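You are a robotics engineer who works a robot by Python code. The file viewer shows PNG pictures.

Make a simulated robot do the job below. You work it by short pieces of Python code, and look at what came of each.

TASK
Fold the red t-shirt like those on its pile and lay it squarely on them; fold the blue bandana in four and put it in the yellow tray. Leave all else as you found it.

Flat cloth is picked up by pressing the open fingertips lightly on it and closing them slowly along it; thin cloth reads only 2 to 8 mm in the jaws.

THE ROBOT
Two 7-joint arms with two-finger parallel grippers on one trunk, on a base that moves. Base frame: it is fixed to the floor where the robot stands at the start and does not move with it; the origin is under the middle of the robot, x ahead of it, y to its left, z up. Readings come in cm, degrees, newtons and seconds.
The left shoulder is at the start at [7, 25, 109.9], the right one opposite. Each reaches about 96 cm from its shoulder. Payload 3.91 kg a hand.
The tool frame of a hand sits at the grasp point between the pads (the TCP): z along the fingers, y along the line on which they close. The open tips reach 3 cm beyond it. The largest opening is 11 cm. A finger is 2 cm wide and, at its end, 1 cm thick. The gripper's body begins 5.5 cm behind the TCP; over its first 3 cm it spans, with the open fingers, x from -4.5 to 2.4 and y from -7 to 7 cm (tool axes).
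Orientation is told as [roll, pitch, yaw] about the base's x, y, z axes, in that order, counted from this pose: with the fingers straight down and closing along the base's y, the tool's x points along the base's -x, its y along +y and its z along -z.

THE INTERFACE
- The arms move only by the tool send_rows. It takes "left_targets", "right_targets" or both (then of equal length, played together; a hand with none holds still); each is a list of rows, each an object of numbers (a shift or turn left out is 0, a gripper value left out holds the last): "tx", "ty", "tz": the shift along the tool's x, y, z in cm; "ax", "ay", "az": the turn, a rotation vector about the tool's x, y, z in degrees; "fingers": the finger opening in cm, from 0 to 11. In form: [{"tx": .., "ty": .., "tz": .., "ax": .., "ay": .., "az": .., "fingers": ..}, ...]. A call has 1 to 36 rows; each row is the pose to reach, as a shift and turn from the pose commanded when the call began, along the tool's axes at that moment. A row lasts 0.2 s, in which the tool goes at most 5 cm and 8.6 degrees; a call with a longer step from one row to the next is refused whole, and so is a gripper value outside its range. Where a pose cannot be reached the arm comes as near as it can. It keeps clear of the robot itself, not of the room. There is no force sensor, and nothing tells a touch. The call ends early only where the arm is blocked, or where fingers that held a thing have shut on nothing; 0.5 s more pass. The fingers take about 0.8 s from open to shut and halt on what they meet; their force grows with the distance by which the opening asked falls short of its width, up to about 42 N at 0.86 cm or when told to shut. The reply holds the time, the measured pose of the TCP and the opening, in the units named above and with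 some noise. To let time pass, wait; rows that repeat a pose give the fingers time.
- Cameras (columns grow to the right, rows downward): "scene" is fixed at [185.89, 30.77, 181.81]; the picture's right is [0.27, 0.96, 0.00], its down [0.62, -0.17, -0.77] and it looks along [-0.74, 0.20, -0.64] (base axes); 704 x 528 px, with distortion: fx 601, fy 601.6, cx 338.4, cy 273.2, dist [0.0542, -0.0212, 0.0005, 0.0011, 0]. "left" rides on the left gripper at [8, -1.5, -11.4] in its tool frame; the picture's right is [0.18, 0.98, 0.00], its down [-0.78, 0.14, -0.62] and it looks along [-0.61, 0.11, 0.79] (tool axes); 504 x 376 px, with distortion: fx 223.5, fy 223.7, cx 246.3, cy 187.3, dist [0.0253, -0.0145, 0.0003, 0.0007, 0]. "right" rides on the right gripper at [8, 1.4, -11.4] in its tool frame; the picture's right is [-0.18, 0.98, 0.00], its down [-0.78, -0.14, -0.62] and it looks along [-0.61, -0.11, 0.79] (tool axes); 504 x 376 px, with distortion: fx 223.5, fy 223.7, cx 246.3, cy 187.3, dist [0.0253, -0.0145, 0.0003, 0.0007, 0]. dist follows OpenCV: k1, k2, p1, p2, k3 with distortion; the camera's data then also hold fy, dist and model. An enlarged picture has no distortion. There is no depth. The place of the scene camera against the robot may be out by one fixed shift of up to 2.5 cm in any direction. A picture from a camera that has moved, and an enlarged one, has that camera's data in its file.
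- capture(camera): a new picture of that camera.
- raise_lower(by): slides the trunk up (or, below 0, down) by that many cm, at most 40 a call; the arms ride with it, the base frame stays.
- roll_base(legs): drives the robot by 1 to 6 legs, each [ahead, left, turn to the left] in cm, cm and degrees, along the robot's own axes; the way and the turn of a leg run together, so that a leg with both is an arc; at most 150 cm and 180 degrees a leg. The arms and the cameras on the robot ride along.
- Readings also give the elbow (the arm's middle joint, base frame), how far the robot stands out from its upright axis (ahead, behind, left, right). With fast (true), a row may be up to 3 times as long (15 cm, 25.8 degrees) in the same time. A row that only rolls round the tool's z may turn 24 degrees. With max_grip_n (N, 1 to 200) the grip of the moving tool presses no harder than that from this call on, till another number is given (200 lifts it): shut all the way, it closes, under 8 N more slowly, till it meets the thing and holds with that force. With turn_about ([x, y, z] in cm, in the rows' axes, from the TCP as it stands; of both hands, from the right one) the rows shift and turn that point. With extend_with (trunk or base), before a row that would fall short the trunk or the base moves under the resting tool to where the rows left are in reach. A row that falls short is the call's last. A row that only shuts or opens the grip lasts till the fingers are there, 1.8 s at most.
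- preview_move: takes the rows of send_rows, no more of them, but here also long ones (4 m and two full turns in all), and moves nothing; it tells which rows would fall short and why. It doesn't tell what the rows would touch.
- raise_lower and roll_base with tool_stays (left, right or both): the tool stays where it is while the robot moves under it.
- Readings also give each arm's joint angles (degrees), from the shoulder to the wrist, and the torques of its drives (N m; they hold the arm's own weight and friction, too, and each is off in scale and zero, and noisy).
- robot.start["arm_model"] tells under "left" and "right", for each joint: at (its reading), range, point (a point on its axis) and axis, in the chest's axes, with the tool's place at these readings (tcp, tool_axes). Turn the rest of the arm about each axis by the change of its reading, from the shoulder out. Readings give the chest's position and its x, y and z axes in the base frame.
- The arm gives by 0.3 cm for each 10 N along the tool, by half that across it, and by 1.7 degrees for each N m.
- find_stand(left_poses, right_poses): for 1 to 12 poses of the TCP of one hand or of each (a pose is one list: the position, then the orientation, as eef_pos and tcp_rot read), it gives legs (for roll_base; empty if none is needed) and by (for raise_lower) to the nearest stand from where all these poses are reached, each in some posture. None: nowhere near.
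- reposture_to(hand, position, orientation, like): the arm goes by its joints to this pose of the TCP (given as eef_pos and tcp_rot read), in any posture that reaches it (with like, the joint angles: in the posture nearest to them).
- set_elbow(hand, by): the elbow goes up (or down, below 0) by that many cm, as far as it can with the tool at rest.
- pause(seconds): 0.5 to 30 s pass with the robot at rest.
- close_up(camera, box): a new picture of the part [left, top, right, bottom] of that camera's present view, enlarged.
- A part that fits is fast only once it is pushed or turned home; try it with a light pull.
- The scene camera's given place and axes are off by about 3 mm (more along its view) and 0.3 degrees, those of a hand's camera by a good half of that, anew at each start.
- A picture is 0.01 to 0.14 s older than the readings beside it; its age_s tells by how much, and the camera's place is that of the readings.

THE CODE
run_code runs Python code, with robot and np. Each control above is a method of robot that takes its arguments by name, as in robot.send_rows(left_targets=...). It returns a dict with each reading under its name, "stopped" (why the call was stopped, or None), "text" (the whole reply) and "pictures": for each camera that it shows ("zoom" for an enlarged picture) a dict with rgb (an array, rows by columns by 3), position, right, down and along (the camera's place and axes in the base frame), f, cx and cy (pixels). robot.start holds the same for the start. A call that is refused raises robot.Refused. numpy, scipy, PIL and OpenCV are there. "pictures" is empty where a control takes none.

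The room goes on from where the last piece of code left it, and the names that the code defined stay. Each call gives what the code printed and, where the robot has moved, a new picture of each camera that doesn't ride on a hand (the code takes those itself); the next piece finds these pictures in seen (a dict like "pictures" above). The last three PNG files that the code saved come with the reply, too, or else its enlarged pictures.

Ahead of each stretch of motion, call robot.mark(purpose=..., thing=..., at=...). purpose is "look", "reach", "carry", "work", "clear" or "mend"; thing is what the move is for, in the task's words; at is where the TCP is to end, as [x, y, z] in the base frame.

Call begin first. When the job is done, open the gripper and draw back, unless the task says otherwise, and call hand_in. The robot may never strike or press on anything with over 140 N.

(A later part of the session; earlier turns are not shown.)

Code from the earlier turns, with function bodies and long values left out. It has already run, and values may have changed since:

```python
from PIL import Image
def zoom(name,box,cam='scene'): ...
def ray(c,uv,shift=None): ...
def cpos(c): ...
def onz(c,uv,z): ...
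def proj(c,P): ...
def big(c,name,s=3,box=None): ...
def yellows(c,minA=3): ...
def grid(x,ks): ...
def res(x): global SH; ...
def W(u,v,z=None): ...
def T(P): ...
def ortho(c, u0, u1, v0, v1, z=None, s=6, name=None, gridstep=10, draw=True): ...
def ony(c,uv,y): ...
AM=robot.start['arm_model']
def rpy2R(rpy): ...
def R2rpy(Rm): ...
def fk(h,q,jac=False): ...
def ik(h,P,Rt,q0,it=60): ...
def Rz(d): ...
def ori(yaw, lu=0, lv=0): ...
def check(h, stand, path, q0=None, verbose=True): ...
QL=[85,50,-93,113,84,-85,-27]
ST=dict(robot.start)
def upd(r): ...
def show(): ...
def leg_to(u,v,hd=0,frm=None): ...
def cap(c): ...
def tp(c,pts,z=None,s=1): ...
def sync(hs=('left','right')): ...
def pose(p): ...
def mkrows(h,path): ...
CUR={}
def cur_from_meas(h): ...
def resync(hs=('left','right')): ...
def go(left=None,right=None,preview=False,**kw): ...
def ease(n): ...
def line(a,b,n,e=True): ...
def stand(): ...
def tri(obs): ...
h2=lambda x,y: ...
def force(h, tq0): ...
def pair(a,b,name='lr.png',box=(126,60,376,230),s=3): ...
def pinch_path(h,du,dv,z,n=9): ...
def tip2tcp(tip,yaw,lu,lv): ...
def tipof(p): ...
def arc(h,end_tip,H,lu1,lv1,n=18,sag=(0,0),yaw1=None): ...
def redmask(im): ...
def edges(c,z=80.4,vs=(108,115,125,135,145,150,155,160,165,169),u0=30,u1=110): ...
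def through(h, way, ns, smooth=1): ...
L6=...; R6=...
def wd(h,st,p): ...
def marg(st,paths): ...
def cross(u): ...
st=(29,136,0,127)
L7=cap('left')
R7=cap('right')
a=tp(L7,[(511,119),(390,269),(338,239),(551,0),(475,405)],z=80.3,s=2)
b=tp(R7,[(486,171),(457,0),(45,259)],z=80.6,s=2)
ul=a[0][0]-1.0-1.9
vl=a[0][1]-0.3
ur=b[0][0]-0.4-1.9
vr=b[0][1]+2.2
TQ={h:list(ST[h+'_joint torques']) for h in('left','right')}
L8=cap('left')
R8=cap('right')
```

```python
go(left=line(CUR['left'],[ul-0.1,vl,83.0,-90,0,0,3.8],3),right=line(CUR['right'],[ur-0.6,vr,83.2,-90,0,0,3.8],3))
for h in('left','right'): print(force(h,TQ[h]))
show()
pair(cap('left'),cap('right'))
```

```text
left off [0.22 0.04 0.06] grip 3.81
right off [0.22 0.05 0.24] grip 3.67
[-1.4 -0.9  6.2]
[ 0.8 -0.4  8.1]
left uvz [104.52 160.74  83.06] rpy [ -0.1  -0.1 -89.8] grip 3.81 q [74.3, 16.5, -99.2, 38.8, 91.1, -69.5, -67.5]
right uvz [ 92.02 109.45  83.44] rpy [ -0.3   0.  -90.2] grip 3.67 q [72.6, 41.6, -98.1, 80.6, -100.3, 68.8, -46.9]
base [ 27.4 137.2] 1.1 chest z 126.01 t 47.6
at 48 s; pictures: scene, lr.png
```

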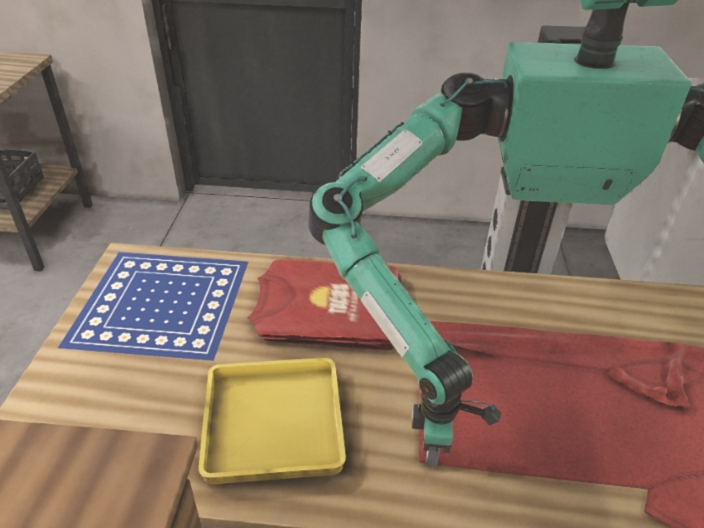

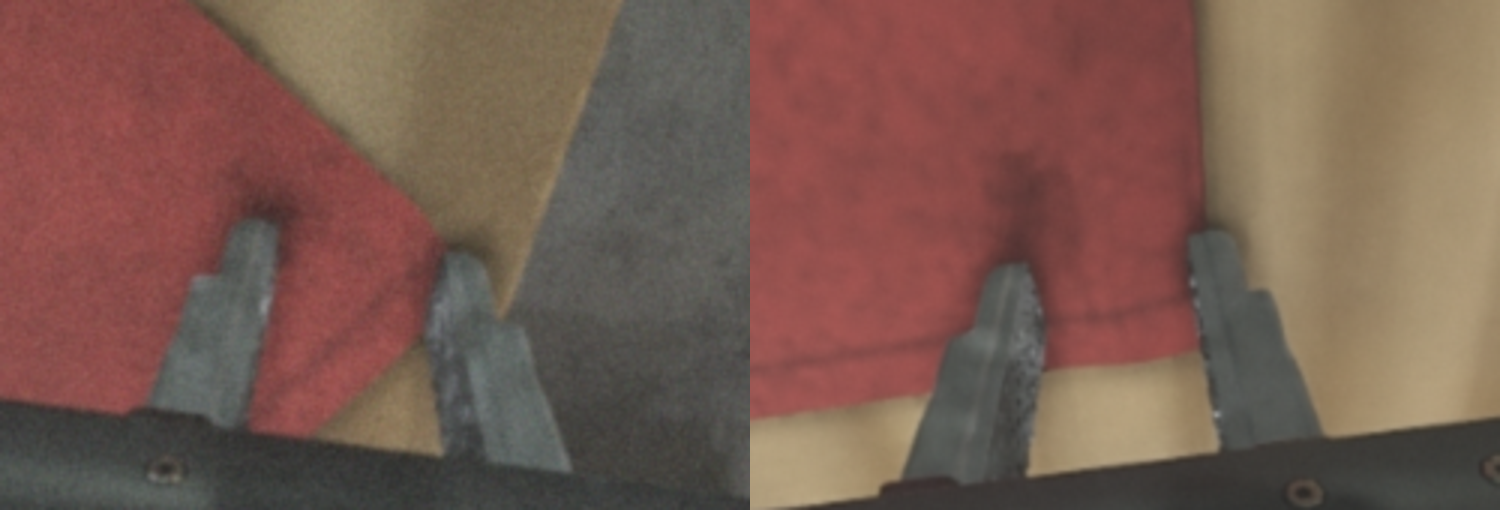

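```python
go(left=pinch_path('left',-1.65,0,82.98,8),right=pinch_path('right',-1.65,0,83.18,8))
show()
pair(cap('left'),cap('right'));edges(cap('scene'))
```

```text
left off [0.19 0.03 0.09] grip 0.37
right off [0.3  0.11 0.25] grip 0.49
left uvz [102.84 160.73  83.07] rpy [  0.2  -0.2 -89.8] grip 0.37 q [74.6, 20.1, -99.7, 46.7, 89.5, -68.8, -62.9]
right uvz [ 90.45 109.51  83.43] rpy [  0.1   0.  -90.1] grip 0.49 q [72.4, 43.3, -98.4, 84.3, -101.7, 68.4, -44.7]
base [ 27.4 137.2] 1.1 chest z 125.99 t 49.6
108 90.5 91.7 | 115 56.3 93.1 | 125 56.4 94.5 | 135 56.8 95.1 | 145 56.9 95.5 | 150 56.9 102.1 | 155 57.0 101.6 | 160 57.2 87.5 | 165 57.3 72.8 | 169 58.2 60.7 |
at 50 s; pictures: scene, lr.png
```

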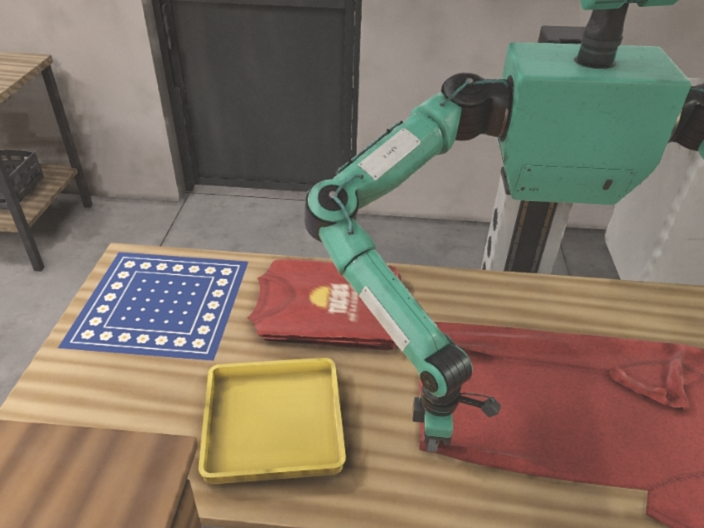

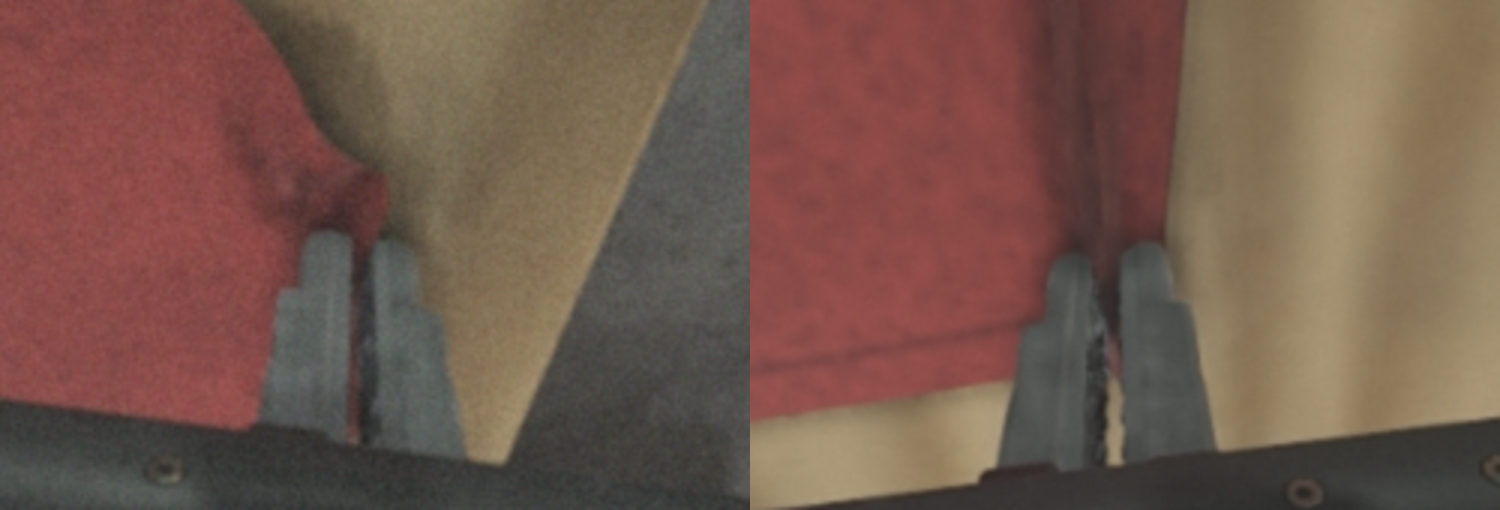

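```python
ns=[9,4,10]
pl=through('left',[[87.5,vl,95,-90,15,0,0],[79,vl,95,-90,24,0,0],[64.3,vl,82.7,-90,40,0,0]],ns,2)
pr=through('right',[[84.8,vr,85.8,-90,12,0,0],[81.5,vr,85.8,-90,20,0,0],[76.3,vr,81.9,-90,35,0,0]],ns,2)
print(max(np.linalg.norm(tipof(a)-tipof(b)) for a,b in zip(pl,pr)))
r=go(left=pl,right=pr,preview=True)
if 'every row' in r['text']:
    robot.mark(purpose='work',thing='red t-shirt',at=W(*pl[-1][:3]).tolist())
    go(left=pl,right=pr); show()
    L9=cap('left');R9=cap('right');big(L9,'l.png',2);big(R9,'r.png',2)
    z=robot.close_up(camera='scene',box=[400,240,704,468])['pictures']['zoom'];ortho(z,30,110,95,180,z=80.4,s=10,gridstep=5,name='o.png');edges(cap('scene'))
```

```text
52.69089105338795
right hand would fall short: row 23 (row 23: joint 5 at its end (1 is at the shoulder); short by 0.4 cm and 1.0 degrees; another posture of the arm reaches the last pose; with extend_with the robot looks for a place from which the rows are in reach)
at 50 s; pictures: scene
```

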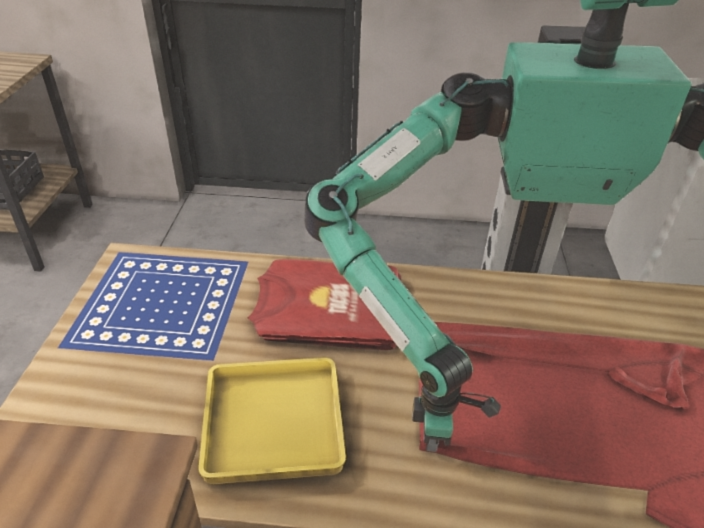

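```python
pr=through('right',[[84.8,vr,85.8,-90,12,0,0],[81.5,vr,85.8,-90,19,0,0],[76.3,vr,81.9,-90,31,0,0]],ns,2)
r=go(left=pl,right=pr,preview=True)
if 'every row' in r['text']:
    robot.mark(purpose='work',thing='red t-shirt',at=W(*pl[-1][:3]).tolist())
    go(left=pl,right=pr); show()
    L9=cap('left');R9=cap('right');big(L9,'l.png',2);big(R9,'r.png',2)
    z=robot.close_up(camera='scene',box=[400,240,704,468])['pictures']['zoom'];ortho(z,30,110,95,180,z=80.4,s=10,gridstep=5,name='o.png');edges(cap('scene'))
```

```text
every row is in reach
left off [ 0.22 -0.   -0.21] grip 0.36
right off [ 0.19 -0.02 -0.11] grip 0.48
left uvz [ 62.59 160.7   84.79] rpy [ 39.9   0.  -90.2] grip 0.36 q [58.4, 57.2, -120.7, 138.6, -8.1, -79.2, 16.7]
right uvz [ 74.95 109.38  84.36] rpy [ 30.8   0.2 -90.2] grip 0.48 q [60.4, 62.8, -102.5, 124.9, -159.1, 61.8, -3.2]
base [ 27.4 137.2] 1.1 chest z 126.04 t 55.4
108 65.3 82.5 | 115 56.4 83.0 | 125 56.3 83.7 | 135 56.7 83.9 | 145 56.9 83.7 | 150 57.1 83.5 | 155 57.0 83.4 | 160 57.2 84.0 | 165 57.8 72.7 | 169 58.4 60.7 |
at 56 s; pictures: scene, l.png, r.png, o.png
```

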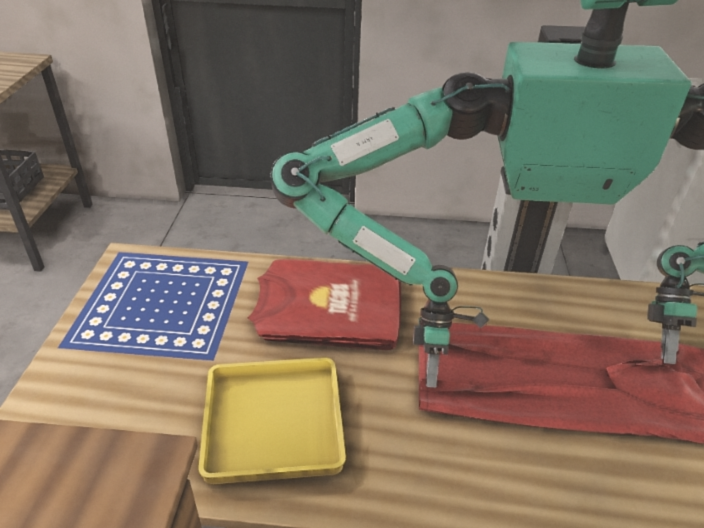

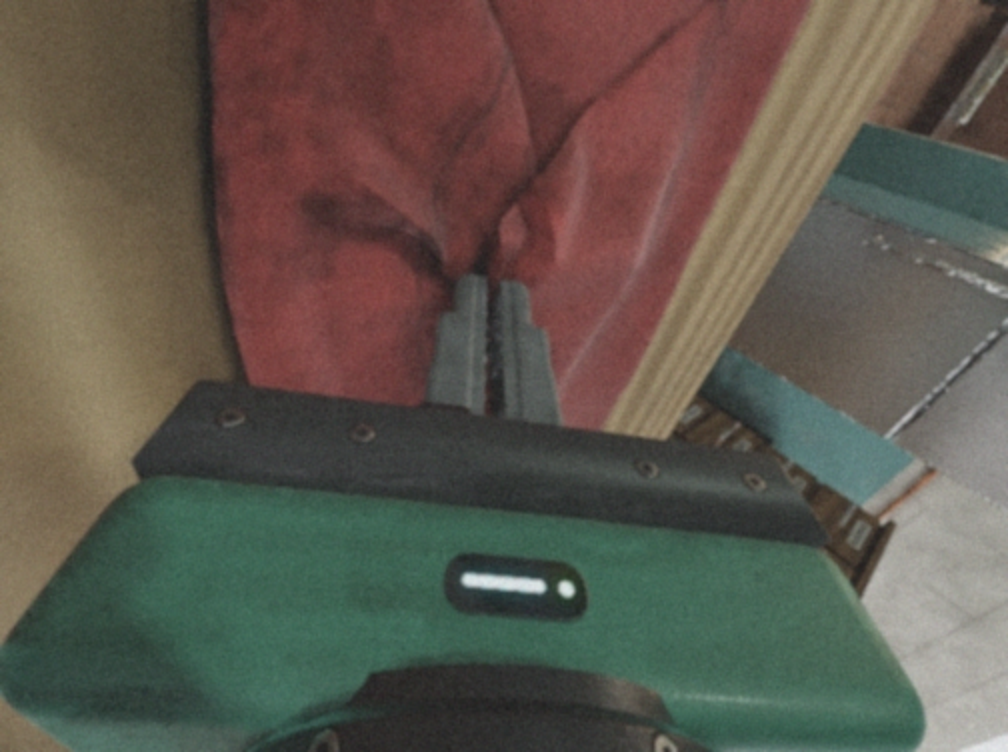

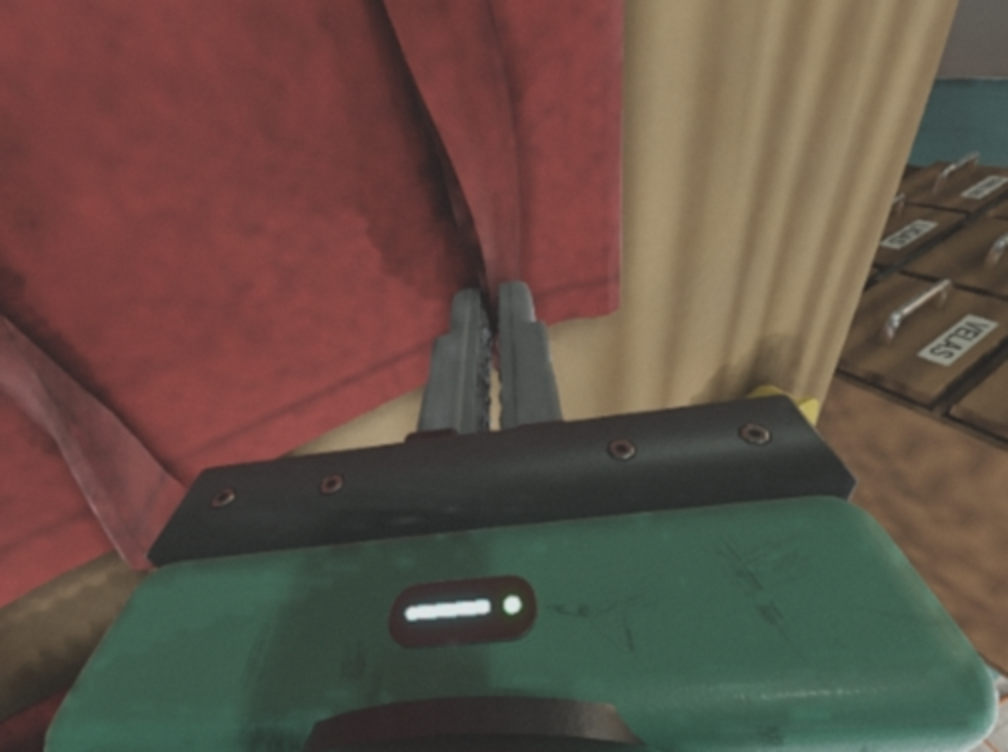

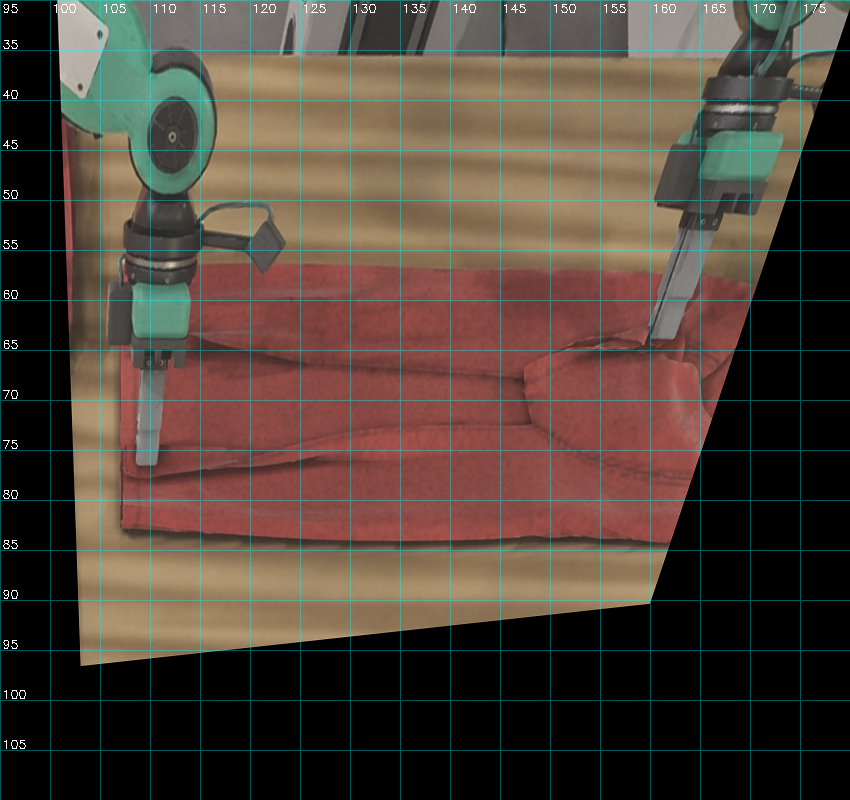

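```python
def cross(u,t=-20): return [(u,109.5,95,0,0,0),(u,109.5,83,0,0,0),(u,138,111,0,0,t*.4),(u,152,111,0,0,t*.6),(u,180.5,85,0,0,t),(u,183,88,0,0,0),(u,150,95,0,0,0),(u,150,84,0,0,0),(u,146,128,0,0,0)]
for nm,pp in(('left far',{'left':cross(80.5),'right':cross(58.7)}),('right far',{'left':cross(58.7),'right':cross(80.5)})):
    best=[]
    for su in range(14,33,2):
        for sv in range(125,152,2):
            if np.hypot(su-36,sv-178)<38: continue
            for hd in(-40,-30,-20,-10,0,10,20,30,40):
                for z in(118,126): best.append((round(float(marg((su,sv,hd,z),pp)),1),su,sv,hd,z))
    best.sort(reverse=True); print(nm,best[:4])
    for hd in(-30,-20,-10,0,10,20,30): print('  ',[b for b in best if b[3]==hd][:1],[b for b in best if b[3]==hd and b[4]==126][:1])
```

```text
left far [(-1.2, 24, 141, 0, 118), (-1.9, 22, 141, 0, 118), (-2.5, 26, 141, 0, 126), (-2.9, 26, 141, -10, 118)]
   [(-5.2, 32, 139, -30, 118)] [(-7.1, 32, 139, -30, 126)]
   [(-4.2, 32, 139, -20, 118)] [(-6.1, 32, 139, -20, 126)]
   [(-2.9, 26, 141, -10, 118)] [(-4.6, 32, 139, -10, 126)]
   [(-1.2, 24, 141, 0, 118)] [(-2.5, 26, 141, 0, 126)]
   [(-3.7, 22, 137, 10, 118)] [(-4.0, 24, 137, 10, 126)]
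   [(-5.2, 22, 133, 20, 126)] [(-5.2, 22, 133, 20, 126)]
   [(-7.3, 18, 129, 30, 118)] [(-7.5, 20, 129, 30, 126)]
right far [(4.9, 28, 139, 40, 118), (4.5, 26, 141, 40, 118), (4.1, 26, 139, 40, 118), (3.7, 30, 139, 40, 126)]
   [(-17.4, 30, 139, -30, 118)] [(-19.0, 30, 139, -30, 126)]
   [(-14.3, 32, 139, -20, 118)] [(-17.0, 32, 139, -20, 126)]
   [(-11.8, 32, 139, -10, 118)] [(-13.5, 32, 139, -10, 126)]
   [(-8.8, 32, 139, 0, 118)] [(-10.6, 32, 139, 0, 126)]
   [(-5.5, 32, 139, 10, 118)] [(-7.3, 32, 139, 10, 126)]
   [(-1.7, 32, 139, 20, 118)] [(-3.6, 32, 139, 20, 126)]
   [(2.3, 32, 139, 30, 118)] [(0.3, 32, 139, 30, 126)]
at 56 s; pictures: none, as the robot has not moved
```

```python
def segpts(a,b,n): 
    s=np.linspace(0,1,n)[:,None]; return a[...,None,:]*(1-s)+b[...,None,:]*s
SW=np.radians(np.arange(-50,51,10))
def armopts(h,st,p):
    sg=1 if h=='left' else -1
    Rb=Rz(st[2]); Rt=Rb.T@ori(*p[3:6]); P=Rb.T@(np.array(p[:3])-np.array([st[0],st[1],st[3]]))
    sh=np.array([7,25*sg,0.]); w=P-19*Rt[:,2]; d=np.linalg.norm(w-sh)
    m0=min(d-29.8,76.5-d)
    if m0<-1: return None
    d=min(d,77); n=(w-sh)/np.linalg.norm(w-sh); a=(40.05**2-37.05**2+d*d)/(2*d); r=np.sqrt(max(40.05**2-a*a,0))
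    out=np.cross([0,0,1.],n)*sg; out/=np.linalg.norm(out); up=np.cross(n,out)*sg
    E=sh+a*n+r*(np.cos(SW)[:,None]*out+np.sin(SW)[:,None]*up)
    j2=np.degrees(np.arcsin((E-sh)[:,1]*sg/40.05))
    fa=(w-E)/37.05; j6=np.degrees(np.arccos(np.clip(fa@Rt[:,2],-1,1)))
    hand=np.array([P+Rt@np.array(x) for x in([0,0,-19],[0,0,-14],[0,0,-9],[-1,4.5,-8],[-1,-4.5,-8],[7,0,-11.4])]); hr=np.array([5,4.5,4,3.5,3.5,3.5])
    pts=np.concatenate([segpts(np.broadcast_to(sh,E.shape),E,6)[:,2:],segpts(E,np.broadcast_to(w,E.shape),8),np.broadcast_to(hand,(len(E),6,3))],1)
    rad=np.r_[[5]*4,[4.5]*8,hr]
    q=np.abs(pts-np.array([3,0,8]))-np.array([13,17.5,26]); dc=(np.linalg.norm(np.clip(q,0,None),axis=2)+np.clip(q.max(2),None,0)-rad).min(1)
    dt=(pts[:,:12,2]+st[3]-rad[:12]-84).min(1)
    m=np.minimum.reduce([np.full(len(E),m0),(j2+23)/2.5,(115-j6)/2.5,dc,dt])
    return m,pts,rad
def both(st,pl_,pr_):
    a=armopts('left',st,pl_);b=armopts('right',st,pr_)
    if a is None or b is None: return -9
    i=np.argsort(-(np.minimum(a[0],6)-np.abs(SW)*2))[:1][0]; j=np.argsort(-(np.minimum(b[0],6)-np.abs(SW)*2))[:1][0]
    dd=(np.linalg.norm(a[1][i][:,None]-b[1][j][None],axis=2)-a[2][:,None]-b[2][None]).min()
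    return min(a[0][i],b[0][j],dd)
def search(PL,PR,us,vs,hds,zs,top=5):
    best=[]
    for su in us:
        for sv in vs:
            if min(np.hypot(su-36,sv-178),np.hypot(su-36,sv-27))<36: continue
            for hd in hds:
                for z in zs:
                    m=9
                    for a,b in zip(PL,PR):
                        m=min(m,both((su,sv,hd,z),a,b))
                        if m<-2: break
                    best.append((round(float(m),1),su,sv,hd,z))
    best.sort(reverse=True); return best
A=lambda u:[(u,109.5,83,0,0,0),(u,109.5,93,0,0,0),(u,124,97,0,0,-8),(u,142,111,0,0,-15)]
B=lambda u:[(u,182,85,0,0,-30),(u,142,111,0,0,-15),(u,165,100,0,0,-25),(u,150,84,0,0,0)]
for nm,(a,b) in(('left far',(80.5,58.7)),('right far',(58.7,80.5))):
    print(nm)
    print(' A',search(A(a),A(b),range(6,30,4),range(108,140,4),range(-30,31,15),(118,126))[:6])
    print(' B',search(B(a),B(b),range(2,30,4),range(130,170,4),range(-15,61,15),(118,126))[:6])
```

```text
left far
 A [(2.3, 22, 136, -15, 126), (2.3, 18, 136, -15, 126), (2.1, 26, 136, -15, 126), (1.9, 22, 136, -15, 118), (1.9, 22, 124, 0, 126), (1.9, 18, 136, -15, 118)]
 B [(-2.3, 26, 142, 30, 126), (-2.6, 22, 142, 30, 126), (-2.8, 2, 166, 0, 126), (-2.9, 18, 146, 30, 126), (-3.1, 18, 142, 30, 126), (-3.8, 26, 142, 30, 118)]
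right far
 A [(2.8, 26, 108, 30, 118), (2.6, 26, 116, 15, 118), (2.6, 22, 108, 30, 118), (2.5, 22, 116, 15, 126), (2.5, 22, 116, 15, 118), (2.5, 18, 116, 15, 126)]
 B [(1.2, 26, 138, 45, 118), (1.1, 22, 142, 45, 118), (1.0, 26, 134, 60, 126), (1.0, 26, 134, 60, 118), (0.8, 26, 142, 45, 126), (0.8, 26, 142, 45, 118)]
at 56 s; pictures: none, as the robot has not moved
```

```python
def F(u,ve,t=-30): return [(u,ve+1.5,85,0,0,t),(u,109.5,83,0,0,0),(u,109.5,100,0,0,0),(u,110,116,0,0,0),(u,126,114,0,0,-12),(u,143,98,0,0,-22),(u,ve-30,84,0,0,0),(u,ve-32,126,0,0,0)]
for ve in(152,157,162):
  for nm,(a,b) in(('left far',(80.5,58.7)),('right far',(58.7,80.5))):
    print(ve,nm,search(F(a,ve),F(b,ve),range(10,30,3),range(112,150,3),range(-30,41,10),(118,126))[:5])
```

```text
152 left far [(-0.5, 25, 142, -10, 118), (-0.9, 28, 142, -10, 118), (-1.1, 28, 142, -10, 126), (-1.1, 22, 142, -10, 118), (-1.6, 19, 133, 0, 118)]
152 right far [(-0.6, 25, 130, 10, 118), (-0.7, 25, 112, 40, 118), (-0.7, 22, 124, 20, 118), (-0.9, 25, 124, 20, 118), (-0.9, 25, 118, 30, 126)]
157 left far [(-2.0, 28, 124, 40, 126), (-2.0, 22, 133, 40, 126), (-2.0, 13, 145, -10, 118), (-2.0, 10, 142, 20, 126), (-2.0, 10, 133, 10, 126)]
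157 right far [(-2.1, 19, 139, 10, 126), (-2.3, 28, 115, 40, 118), (-2.3, 22, 142, 0, 118), (-2.4, 22, 130, 20, 126), (-2.5, 28, 118, 40, 118)]
162 left far [(-2.0, 28, 127, 30, 118), (-2.0, 25, 136, 40, 118), (-2.0, 25, 136, 10, 118), (-2.0, 19, 130, 20, 126), (-2.1, 22, 136, 10, 118)]
162 right far [(-2.0, 22, 142, 10, 126), (-2.2, 28, 139, 10, 126), (-2.2, 22, 133, 20, 118), (-2.6, 28, 130, 20, 118), (-2.6, 28, 124, 30, 118)]
at 56 s; pictures: none, as the robot has not moved
```

```python
def F2(u,ve,D,t=-32): return [(u,ve+1.5-D,85,0,0,t),(u,109.5,83,0,0,0),(u,109.5,100,0,0,0),(u,109.5,114,0,0,-5),(u,143-D,98,0,0,-22),(u,ve-29-D,84,0,0,0),(u,ve-29-D,104,0,0,0),(u,ve-29-D,126,0,0,0)]
for ve,D in((160,20),(164,24)):
  for nm,(a,b) in(('left far',(80.5,58.7)),('right far',(58.7,80.5))):
    r=search(F2(a,ve,D),F2(b,ve,D),range(10,30,3),range(103,140,3),range(-30,41,10),(118,126))
    r=[x for x in r if np.hypot(x[1]-36,x[2]+D-178)>37]
    print(ve,D,nm,r[:7])
```

```text
160 20 left far [(0.4, 19, 118, 10, 118), (-0.1, 19, 124, 0, 118), (-0.1, 16, 124, 0, 118), (-0.2, 19, 121, 10, 118), (-0.2, 16, 118, 10, 118), (-0.3, 22, 118, 10, 118), (-0.3, 16, 118, 10, 126)]
160 20 right far [(2.2, 28, 103, 40, 118), (2.1, 25, 109, 30, 118), (2.1, 25, 103, 40, 118), (2.0, 25, 115, 20, 118), (1.9, 22, 109, 30, 118), (1.8, 28, 106, 30, 118), (1.8, 28, 103, 40, 126)]
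164 24 left far [(0.4, 19, 118, 10, 118), (-0.2, 19, 121, 10, 118), (-0.2, 16, 118, 10, 118), (-0.3, 22, 118, 10, 118), (-0.3, 16, 118, 10, 126), (-0.4, 19, 121, 10, 126), (-0.4, 19, 118, 10, 126)]
164 24 right far [(2.2, 28, 103, 40, 118), (2.1, 25, 109, 30, 118), (2.1, 25, 103, 40, 118), (2.0, 25, 115, 20, 118), (1.9, 22, 109, 30, 118), (1.8, 28, 106, 30, 118), (1.8, 28, 103, 40, 126)]
at 56 s; pictures: none, as the robot has not moved
```

```python
SA=(24,113,22,118)
def rel_to_now(p,st):
    s0=stand(); d=Rz(-st[2])@(np.array(p[:3])-np.array([st[0],st[1],st[3]]))
    P=Rz(s0[2])@d+np.array([s0[0],s0[1],s0[3]]); return [*P,p[3]-st[2]+s0[2],0,0]
hl=rel_to_now((58.8,109.7,97,0),SA); hr=rel_to_now((80.5,109.7,97,0),SA); print(hl,hr)
qL=ik('left',Rz(-22)@(np.array([58.8,109.7,97])-[24,113,118]),Rz(-22)@ori(0),QL)[0]
qR=ik('right',Rz(-22)@(np.array([80.5,109.7,97])-[24,113,118]),Rz(-22)@ori(0),AM['right']['at'])[0]
def F3(u): return [(u,109.5,83,0,0,0),(u,109.5,100,0,0,0),(u,109.5,114,0,0,-5),(u,121,98,0,0,-22),(u,140,85,0,0,-35),(u,109,84,0,0,0),(u,109,126,0,0,0)]
check('left',SA,F3(58.8),qL);check('right',SA,F3(80.5),qR)
ns=[3,4,4,12]
pl=through('left',[[62.8,vl,83.1,-90,32,0,3],[58.8,vl,83.2,-90,12,0,3.4],[62,157,90,-80,0,0,4.2],[hl[0],hl[1],hl[2]-3,hl[3],0,0,4.4]],ns)
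pr=through('right',[[74.8,vr,82.1,-90,26,0,3],[70.6,vr,82.2,-90,12,0,3.4],[71,vr,89,-80,0,0,4.2],[hr[0],hr[1],hr[2]-3,hr[3],0,0,4.4]],ns)
r=go(left=pl,right=pr,preview=True)
```

```text
[np.float64(58.77477173814704), np.float64(121.71285410920781), np.float64(105.04), np.float64(-20.900000000000002), 0, 0] [np.float64(79.04700883091338), np.float64(113.97163952397194), np.float64(105.04), np.float64(-20.900000000000002), 0, 0]
left [59.0, 110.0, 83.0, 0.0, 0.0, 0.0] err 0.0 0.0 q [73.0, -7.0, -103.0, 105.0, 71.0, -84.0, 93.0] margin 16 elbow z 106
left [59.0, 110.0, 100.0, 0.0, 0.0, 0.0] err 0.0 0.0 q [100.0, -8.0, -95.0, 110.0, 98.0, -80.0, 95.0] margin 15 elbow z 125
left [59.0, 110.0, 114.0, 0.0, 0.0, -5.0] err 0.0 0.0 q [114.0, -3.0, -85.0, 108.0, 114.0, -81.0, 89.0] margin 20 elbow z 134
left [59.0, 121.0, 98.0, 0.0, 0.0, -22.0] err 0.0 0.0 q [86.0, 21.0, -90.0, 125.0, 89.0, -69.0, 81.0] margin 19 elbow z 115
left [59.0, 140.0, 85.0, 0.0, 0.0, -35.0] err 0.0 0.0 q [57.0, 52.0, -80.0, 118.0, 93.0, -63.0, 35.0] margin 26 elbow z 104
left [59.0, 109.0, 84.0, 0.0, 0.0, 0.0] err 0.0 0.0 q [74.0, -8.0, -102.0, 105.0, 72.0, -85.0, 93.0] margin 15 elbow z 107
left [59.0, 109.0, 126.0, 0.0, 0.0, 0.0] err 0.0 0.0 q [126.0, -5.0, -79.0, 95.0, 127.0, -93.0, 83.0] margin 18 elbow z 142
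right [80.0, 110.0, 83.0, 0.0, 0.0, 0.0] err 0.0 0.0 q [75.0, 51.0, -96.0, 111.0, -106.0, 77.0, -96.0] margin 33 elbow z 111
right [80.0, 110.0, 100.0, 0.0, 0.0, 0.0] err 0.0 0.0 q [97.0, 53.0, -97.0, 116.0, -87.0, 87.0, -95.0] margin 28 elbow z 121
right [80.0, 110.0, 114.0, 0.0, 0.0, -5.0] err 0.0 0.0 q [119.0, 49.0, -103.0, 111.0, -70.0, 97.0, -98.0] margin 18 elbow z 131
right [80.0, 121.0, 98.0, 0.0, 0.0, -22.0] err 0.0 0.0 q [104.0, 23.0, -113.0, 97.0, -78.0, 94.0, -89.0] margin 21 elbow z 127
right [80.0, 140.0, 85.0, 0.0, 0.0, -35.0] err 0.0 0.0 q [82.0, -14.0, -111.0, 41.0, -88.0, 106.0, -103.0] margin 9 elbow z 112
right [80.0, 109.0, 84.0, 0.0, 0.0, 0.0] err 0.0 0.0 q [76.0, 52.0, -97.0, 112.0, -105.0, 77.0, -96.0] margin 32 elbow z 112
right [80.0, 109.0, 126.0, 0.0, 0.0, 0.0] err 0.0 0.0 q [129.0, 47.0, -101.0, 102.0, -60.0, 103.0, -102.0] margin 12 elbow z 136
every row is in reach
at 56 s; pictures: scene
```

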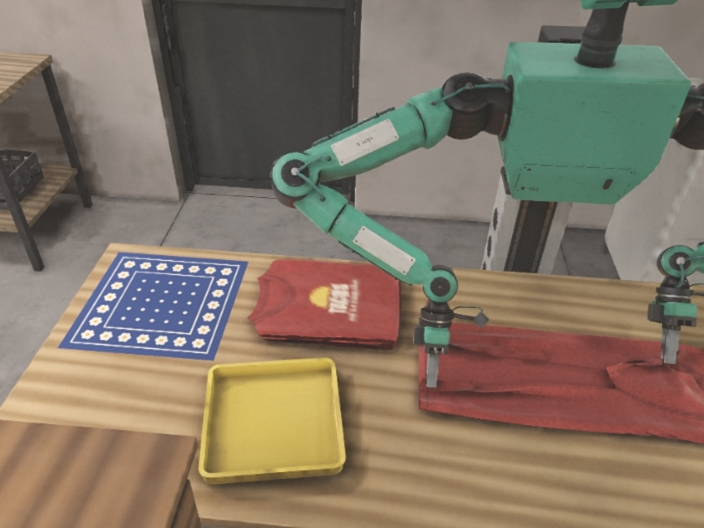

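```python
ns=[3,4,7]
pl=through('left',[[62.8,vl,83.1,-90,32,0,3],[58.8,vl,83.2,-90,12,0,3.4],[66,158,100,-75,0,0,4.4]],ns)
pr=through('right',[[74.8,vr,82.1,-90,26,0,3],[70.6,vr,82.2,-90,12,0,3.4],[75,111,98,-70,0,0,4.4]],ns)
r=go(left=pl,right=pr,preview=True)
if 'every row' in r['text']:
    robot.mark(purpose='clear',thing='red t-shirt',at=W(*pl[-1][:3]).tolist())
    go(left=pl,right=pr); show()
    L10=cap('left');R10=cap('right');big(L10,'l.png',2);big(R10,'r.png',2)
    zoom('a',[400,270,704,498]);edges(cap('scene'))
```

```text
every row is in reach
left off [ 0.25 -0.03 -0.09] grip 4.27
right off [ 0.21 -0.04 -0.11] grip 4.42
left uvz [ 66.25 157.97 102.91] rpy [ -0.2  -0.1 -75. ] grip 4.27 q [90.0, 54.8, -98.1, 136.7, 84.0, -84.3, 6.1]
right uvz [ 75.21 110.96 100.89] rpy [ -0.1   0.  -70.3] grip 4.42 q [85.9, 60.2, -95.3, 123.1, -96.7, 83.6, -45.4]
base [ 27.4 137.2] 1.1 chest z 126.13 t 58.9
108 56.3 82.6 | 115 62.3 83.4 | 125 56.3 83.9 | 135 56.8 84.1 | 145 56.8 83.8 | 150 56.9 83.5 | 155 57.0 83.4 | 160 57.2 84.0 | 165 57.4 72.7 | 169 58.2 60.7 |
at 59 s; pictures: scene, l.png, r.png, a.png
```

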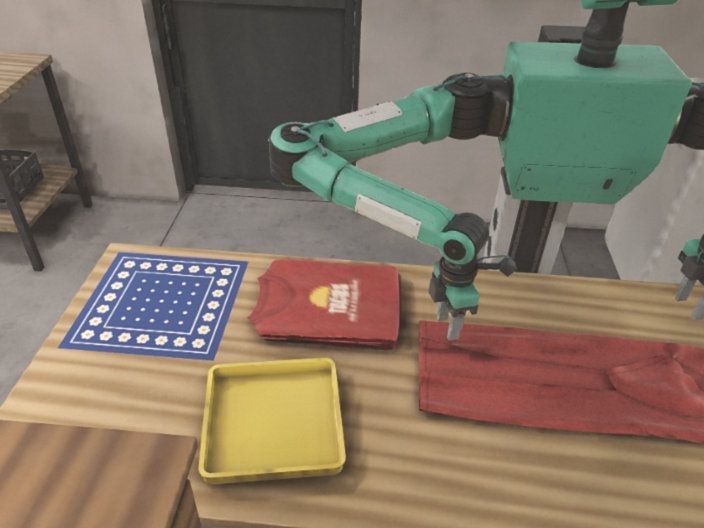

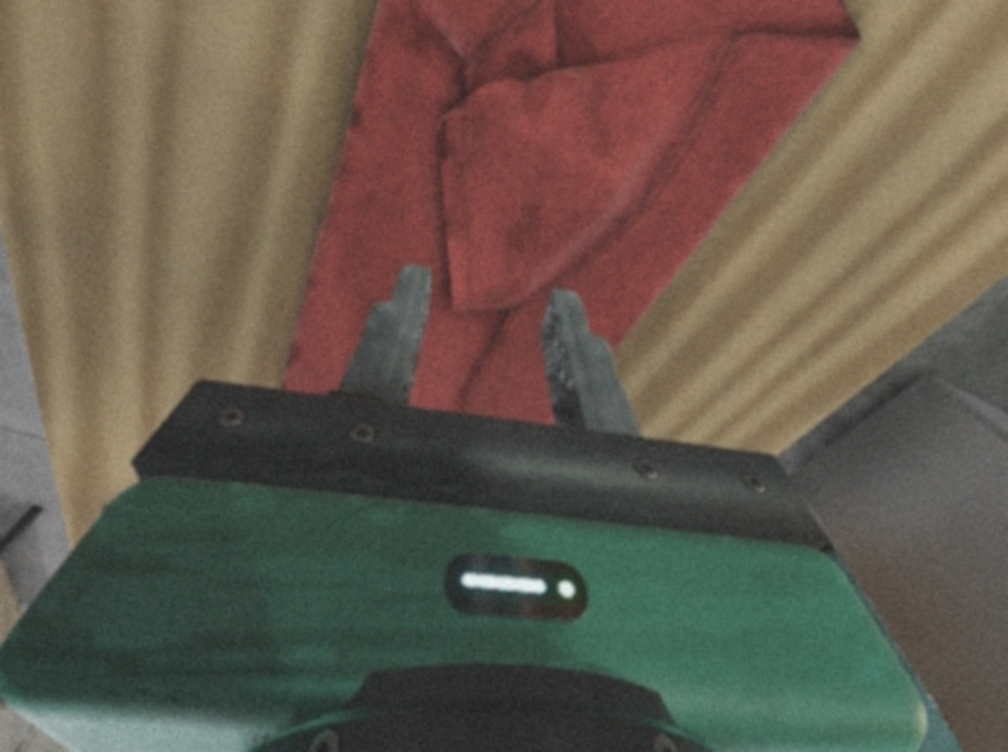

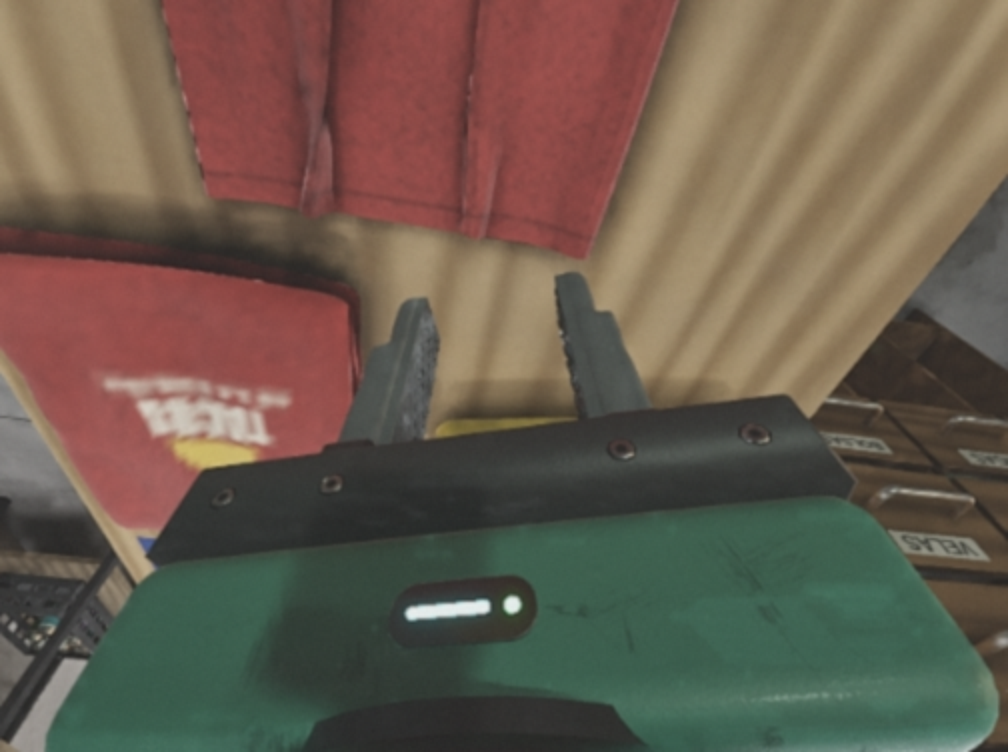

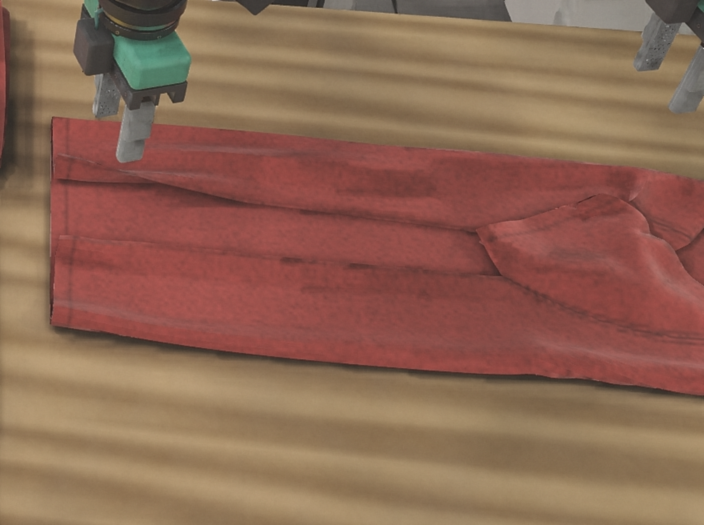

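```python
a=ortho(L10,48,92,100,182,z=80.8,s=11,gridstep=5);b=ortho(R10,34,92,62,144,z=80.8,s=11,gridstep=5)
Image.fromarray(np.vstack([a,b])).save('o.png')
pl=line(CUR['left'],[*hl,4.6],12); pr=line(CUR['right'],[*hr,4.6],12)
r=go(left=pl,right=pr,preview=True)
if 'every row' in r['text']:
    robot.mark(purpose='reach',thing='red t-shirt',at=W(58.8,109.7,84).tolist())
    go(left=pl,right=pr)
    upd(robot.roll_base(legs=[leg_to(*SA[:3])])); upd(robot.raise_lower(by=-8))
    resync();show()
    L11=cap('left');R11=cap('right');big(L11,'l.png',2);big(R11,'r.png',2)
```

```text
every row is in reach
left off [ 0.2   0.01 -0.17] grip 4.56
right off [ 0.23 -0.1  -0.16] grip 4.42
left uvz [ 58.75 109.48  96.9 ] rpy [ 0.1  0.1 -0.4] grip 4.56 q [88.7, -7.3, -92.2, 110.7, 88.0, -88.7, 95.8]
right uvz [ 80.38 109.31  96.94] rpy [-0.2  0.  -0.4] grip 4.42 q [90.5, 53.2, -93.6, 116.6, -91.4, 87.2, -94.5]
base [ 23.9 112.4] 21.8 chest z 118.01 t 66.3
at 66 s; pictures: scene, o.png, l.png, r.png
```

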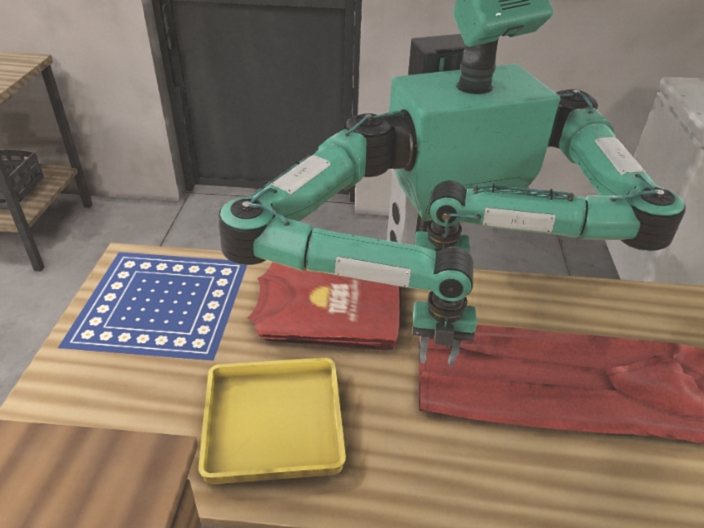

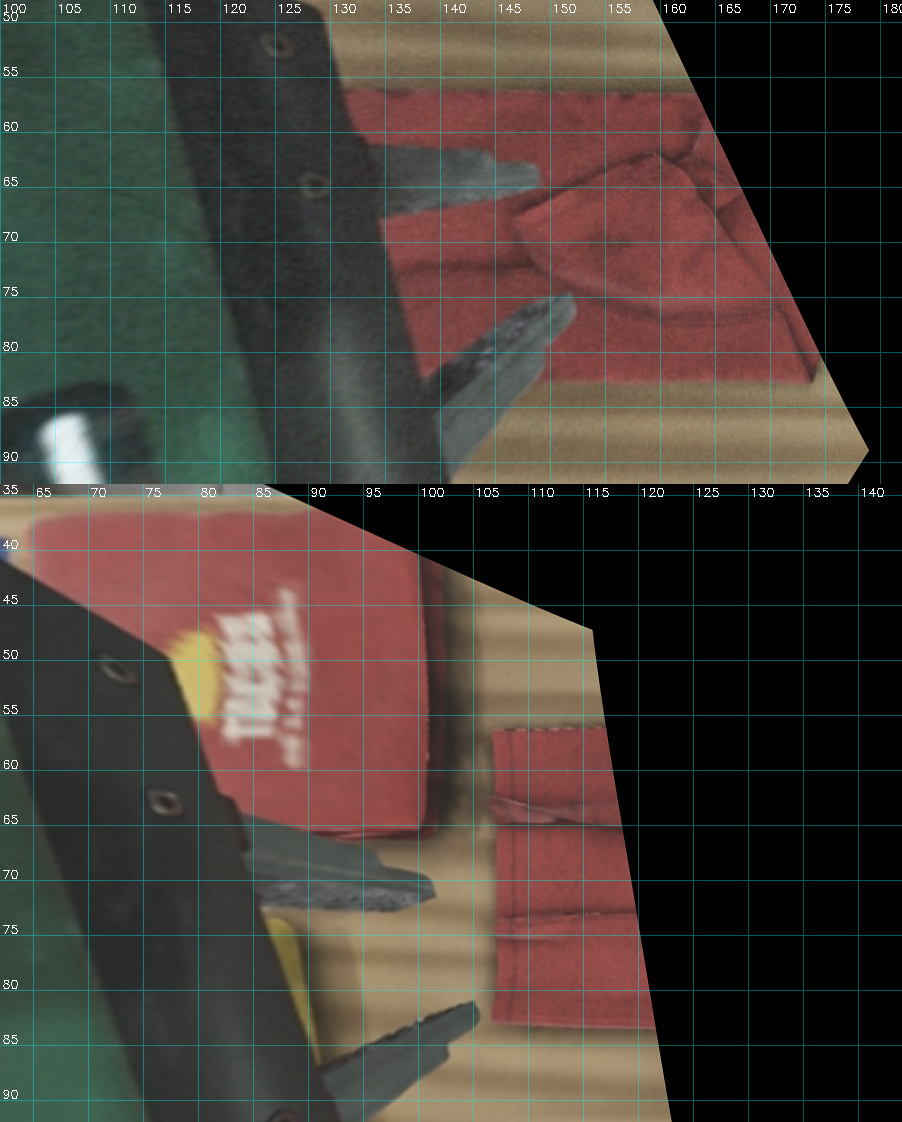

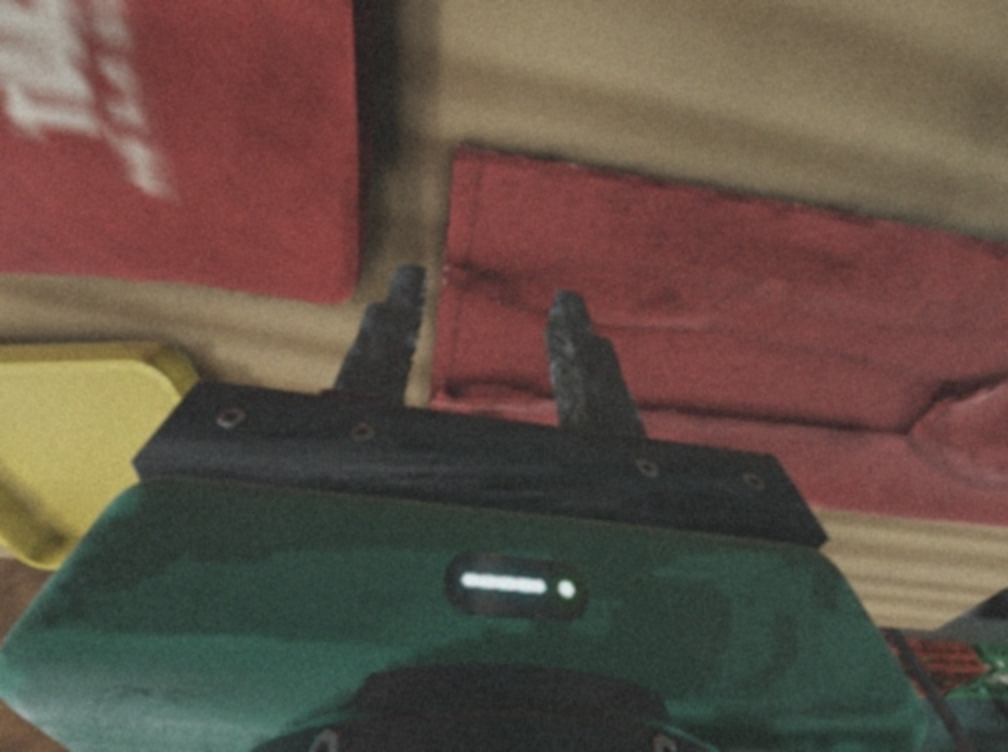

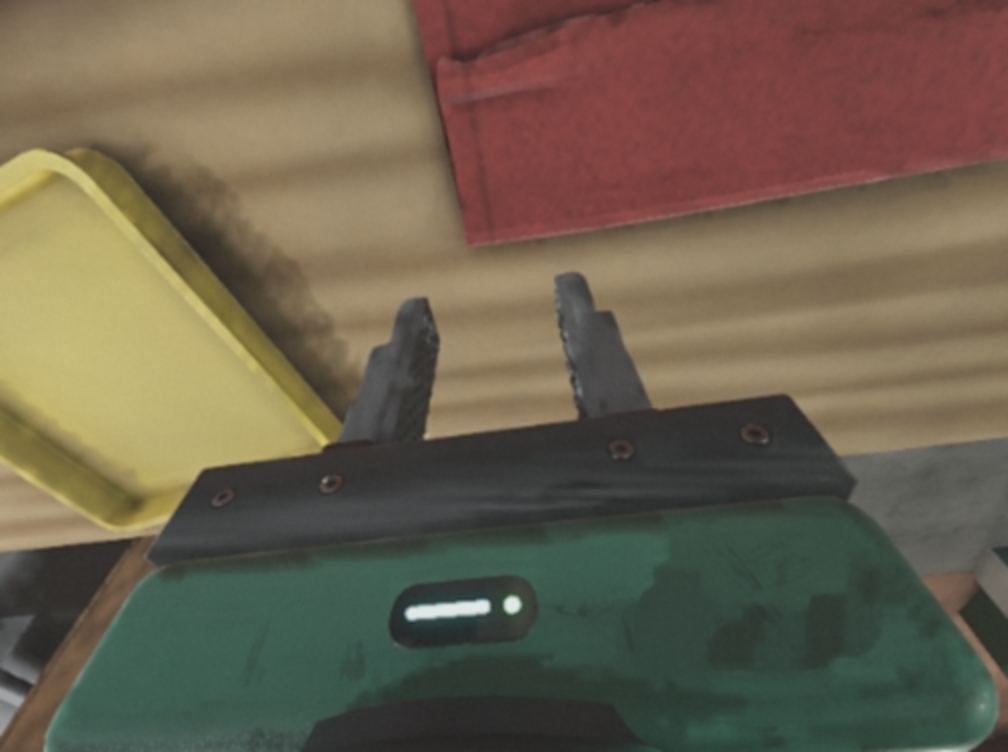

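```python
a=tp(L11,[(456,147),(430,402),(1000,238)],z=80.6,s=2); b=tp(R11,[(468,245),(412,0),(1000,160)],z=80.9,s=2); print(a,b)
ul,vl=a[0][0]+2.4,a[0][1]+0.8+2.4; ur,vr=b[0][0]-2.4,b[0][1]+0.8+2.4
print(ul,vl,ur,vr)
go(left=line(CUR['left'],[ul,vl,84.8,0,0,0,4.8],6),right=line(CUR['right'],[ur,vr,85.0,0,0,0,4.8],6))
TQ={h:list(ST[h+'_joint torques']) for h in('left','right')}
pair(cap('left'),cap('right'))
```

```text
[[56.5, 106.9], [75.7, 107.1], [55.9, 141.3]] [[82.9, 107.2], [71.0, 107.2], [83.6, 137.6]]
58.9 110.10000000000001 80.5 110.4
left off [-0.09  0.02 -0.07] grip 4.86
right off [ 0.02  0.01 -0.08] grip 4.73
at 68 s; pictures: scene, lr.png
```

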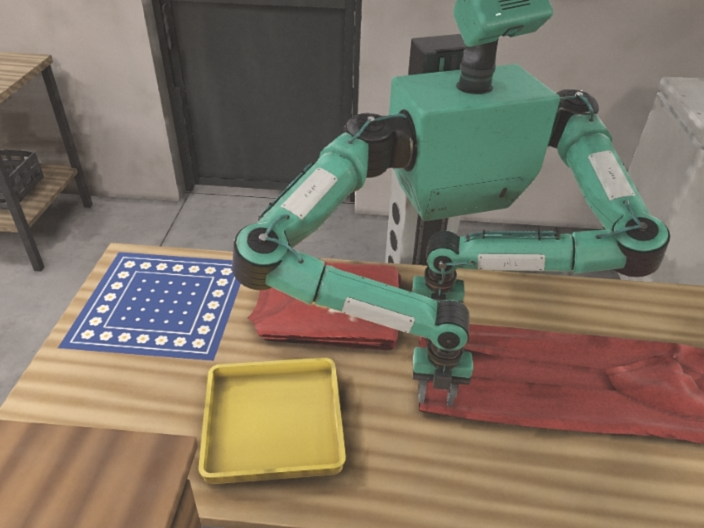

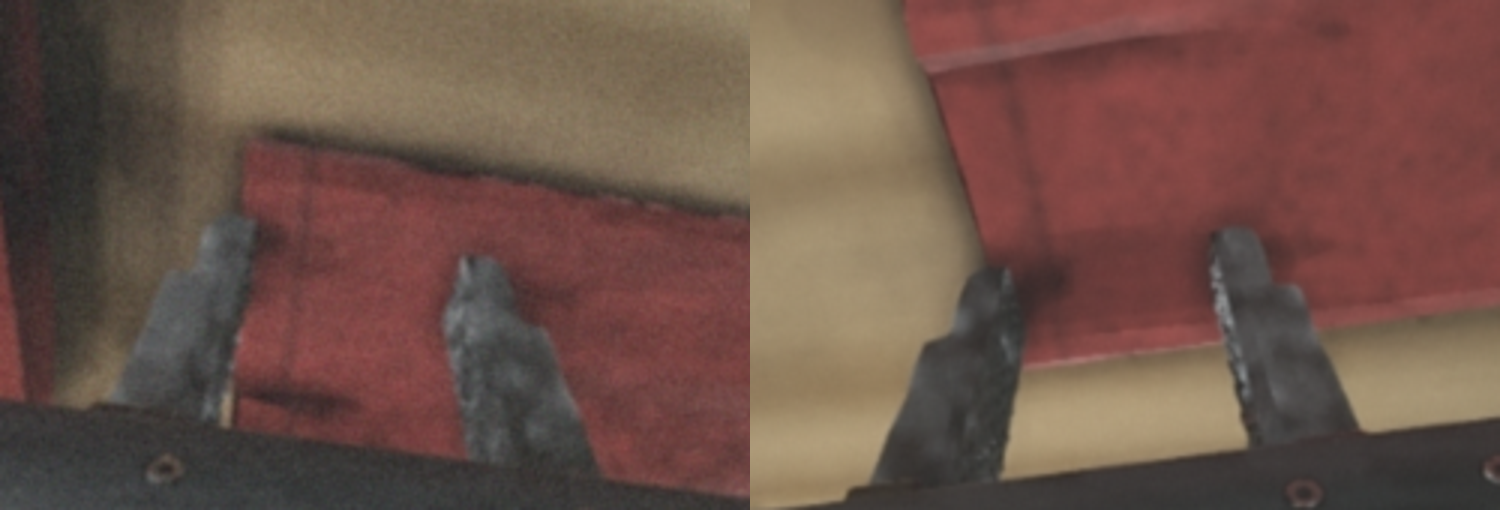

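```python
vl+=0.15
go(left=line(CUR['left'],[ul,vl,83.15,0,0,0,4.8],3),right=line(CUR['right'],[ur,vr,83.45,0,0,0,4.8],3))
for h in('left','right'): print(force(h,TQ[h]))
pair(cap('left'),cap('right'))
```

```text
left off [-0.03 -0.04  0.17] grip 4.74
right off [0.04 0.02 0.22] grip 4.73
[-0.6  1.7  8.7]
[ 1.8 -0.6  7. ]
at 69 s; pictures: scene, lr.png
```

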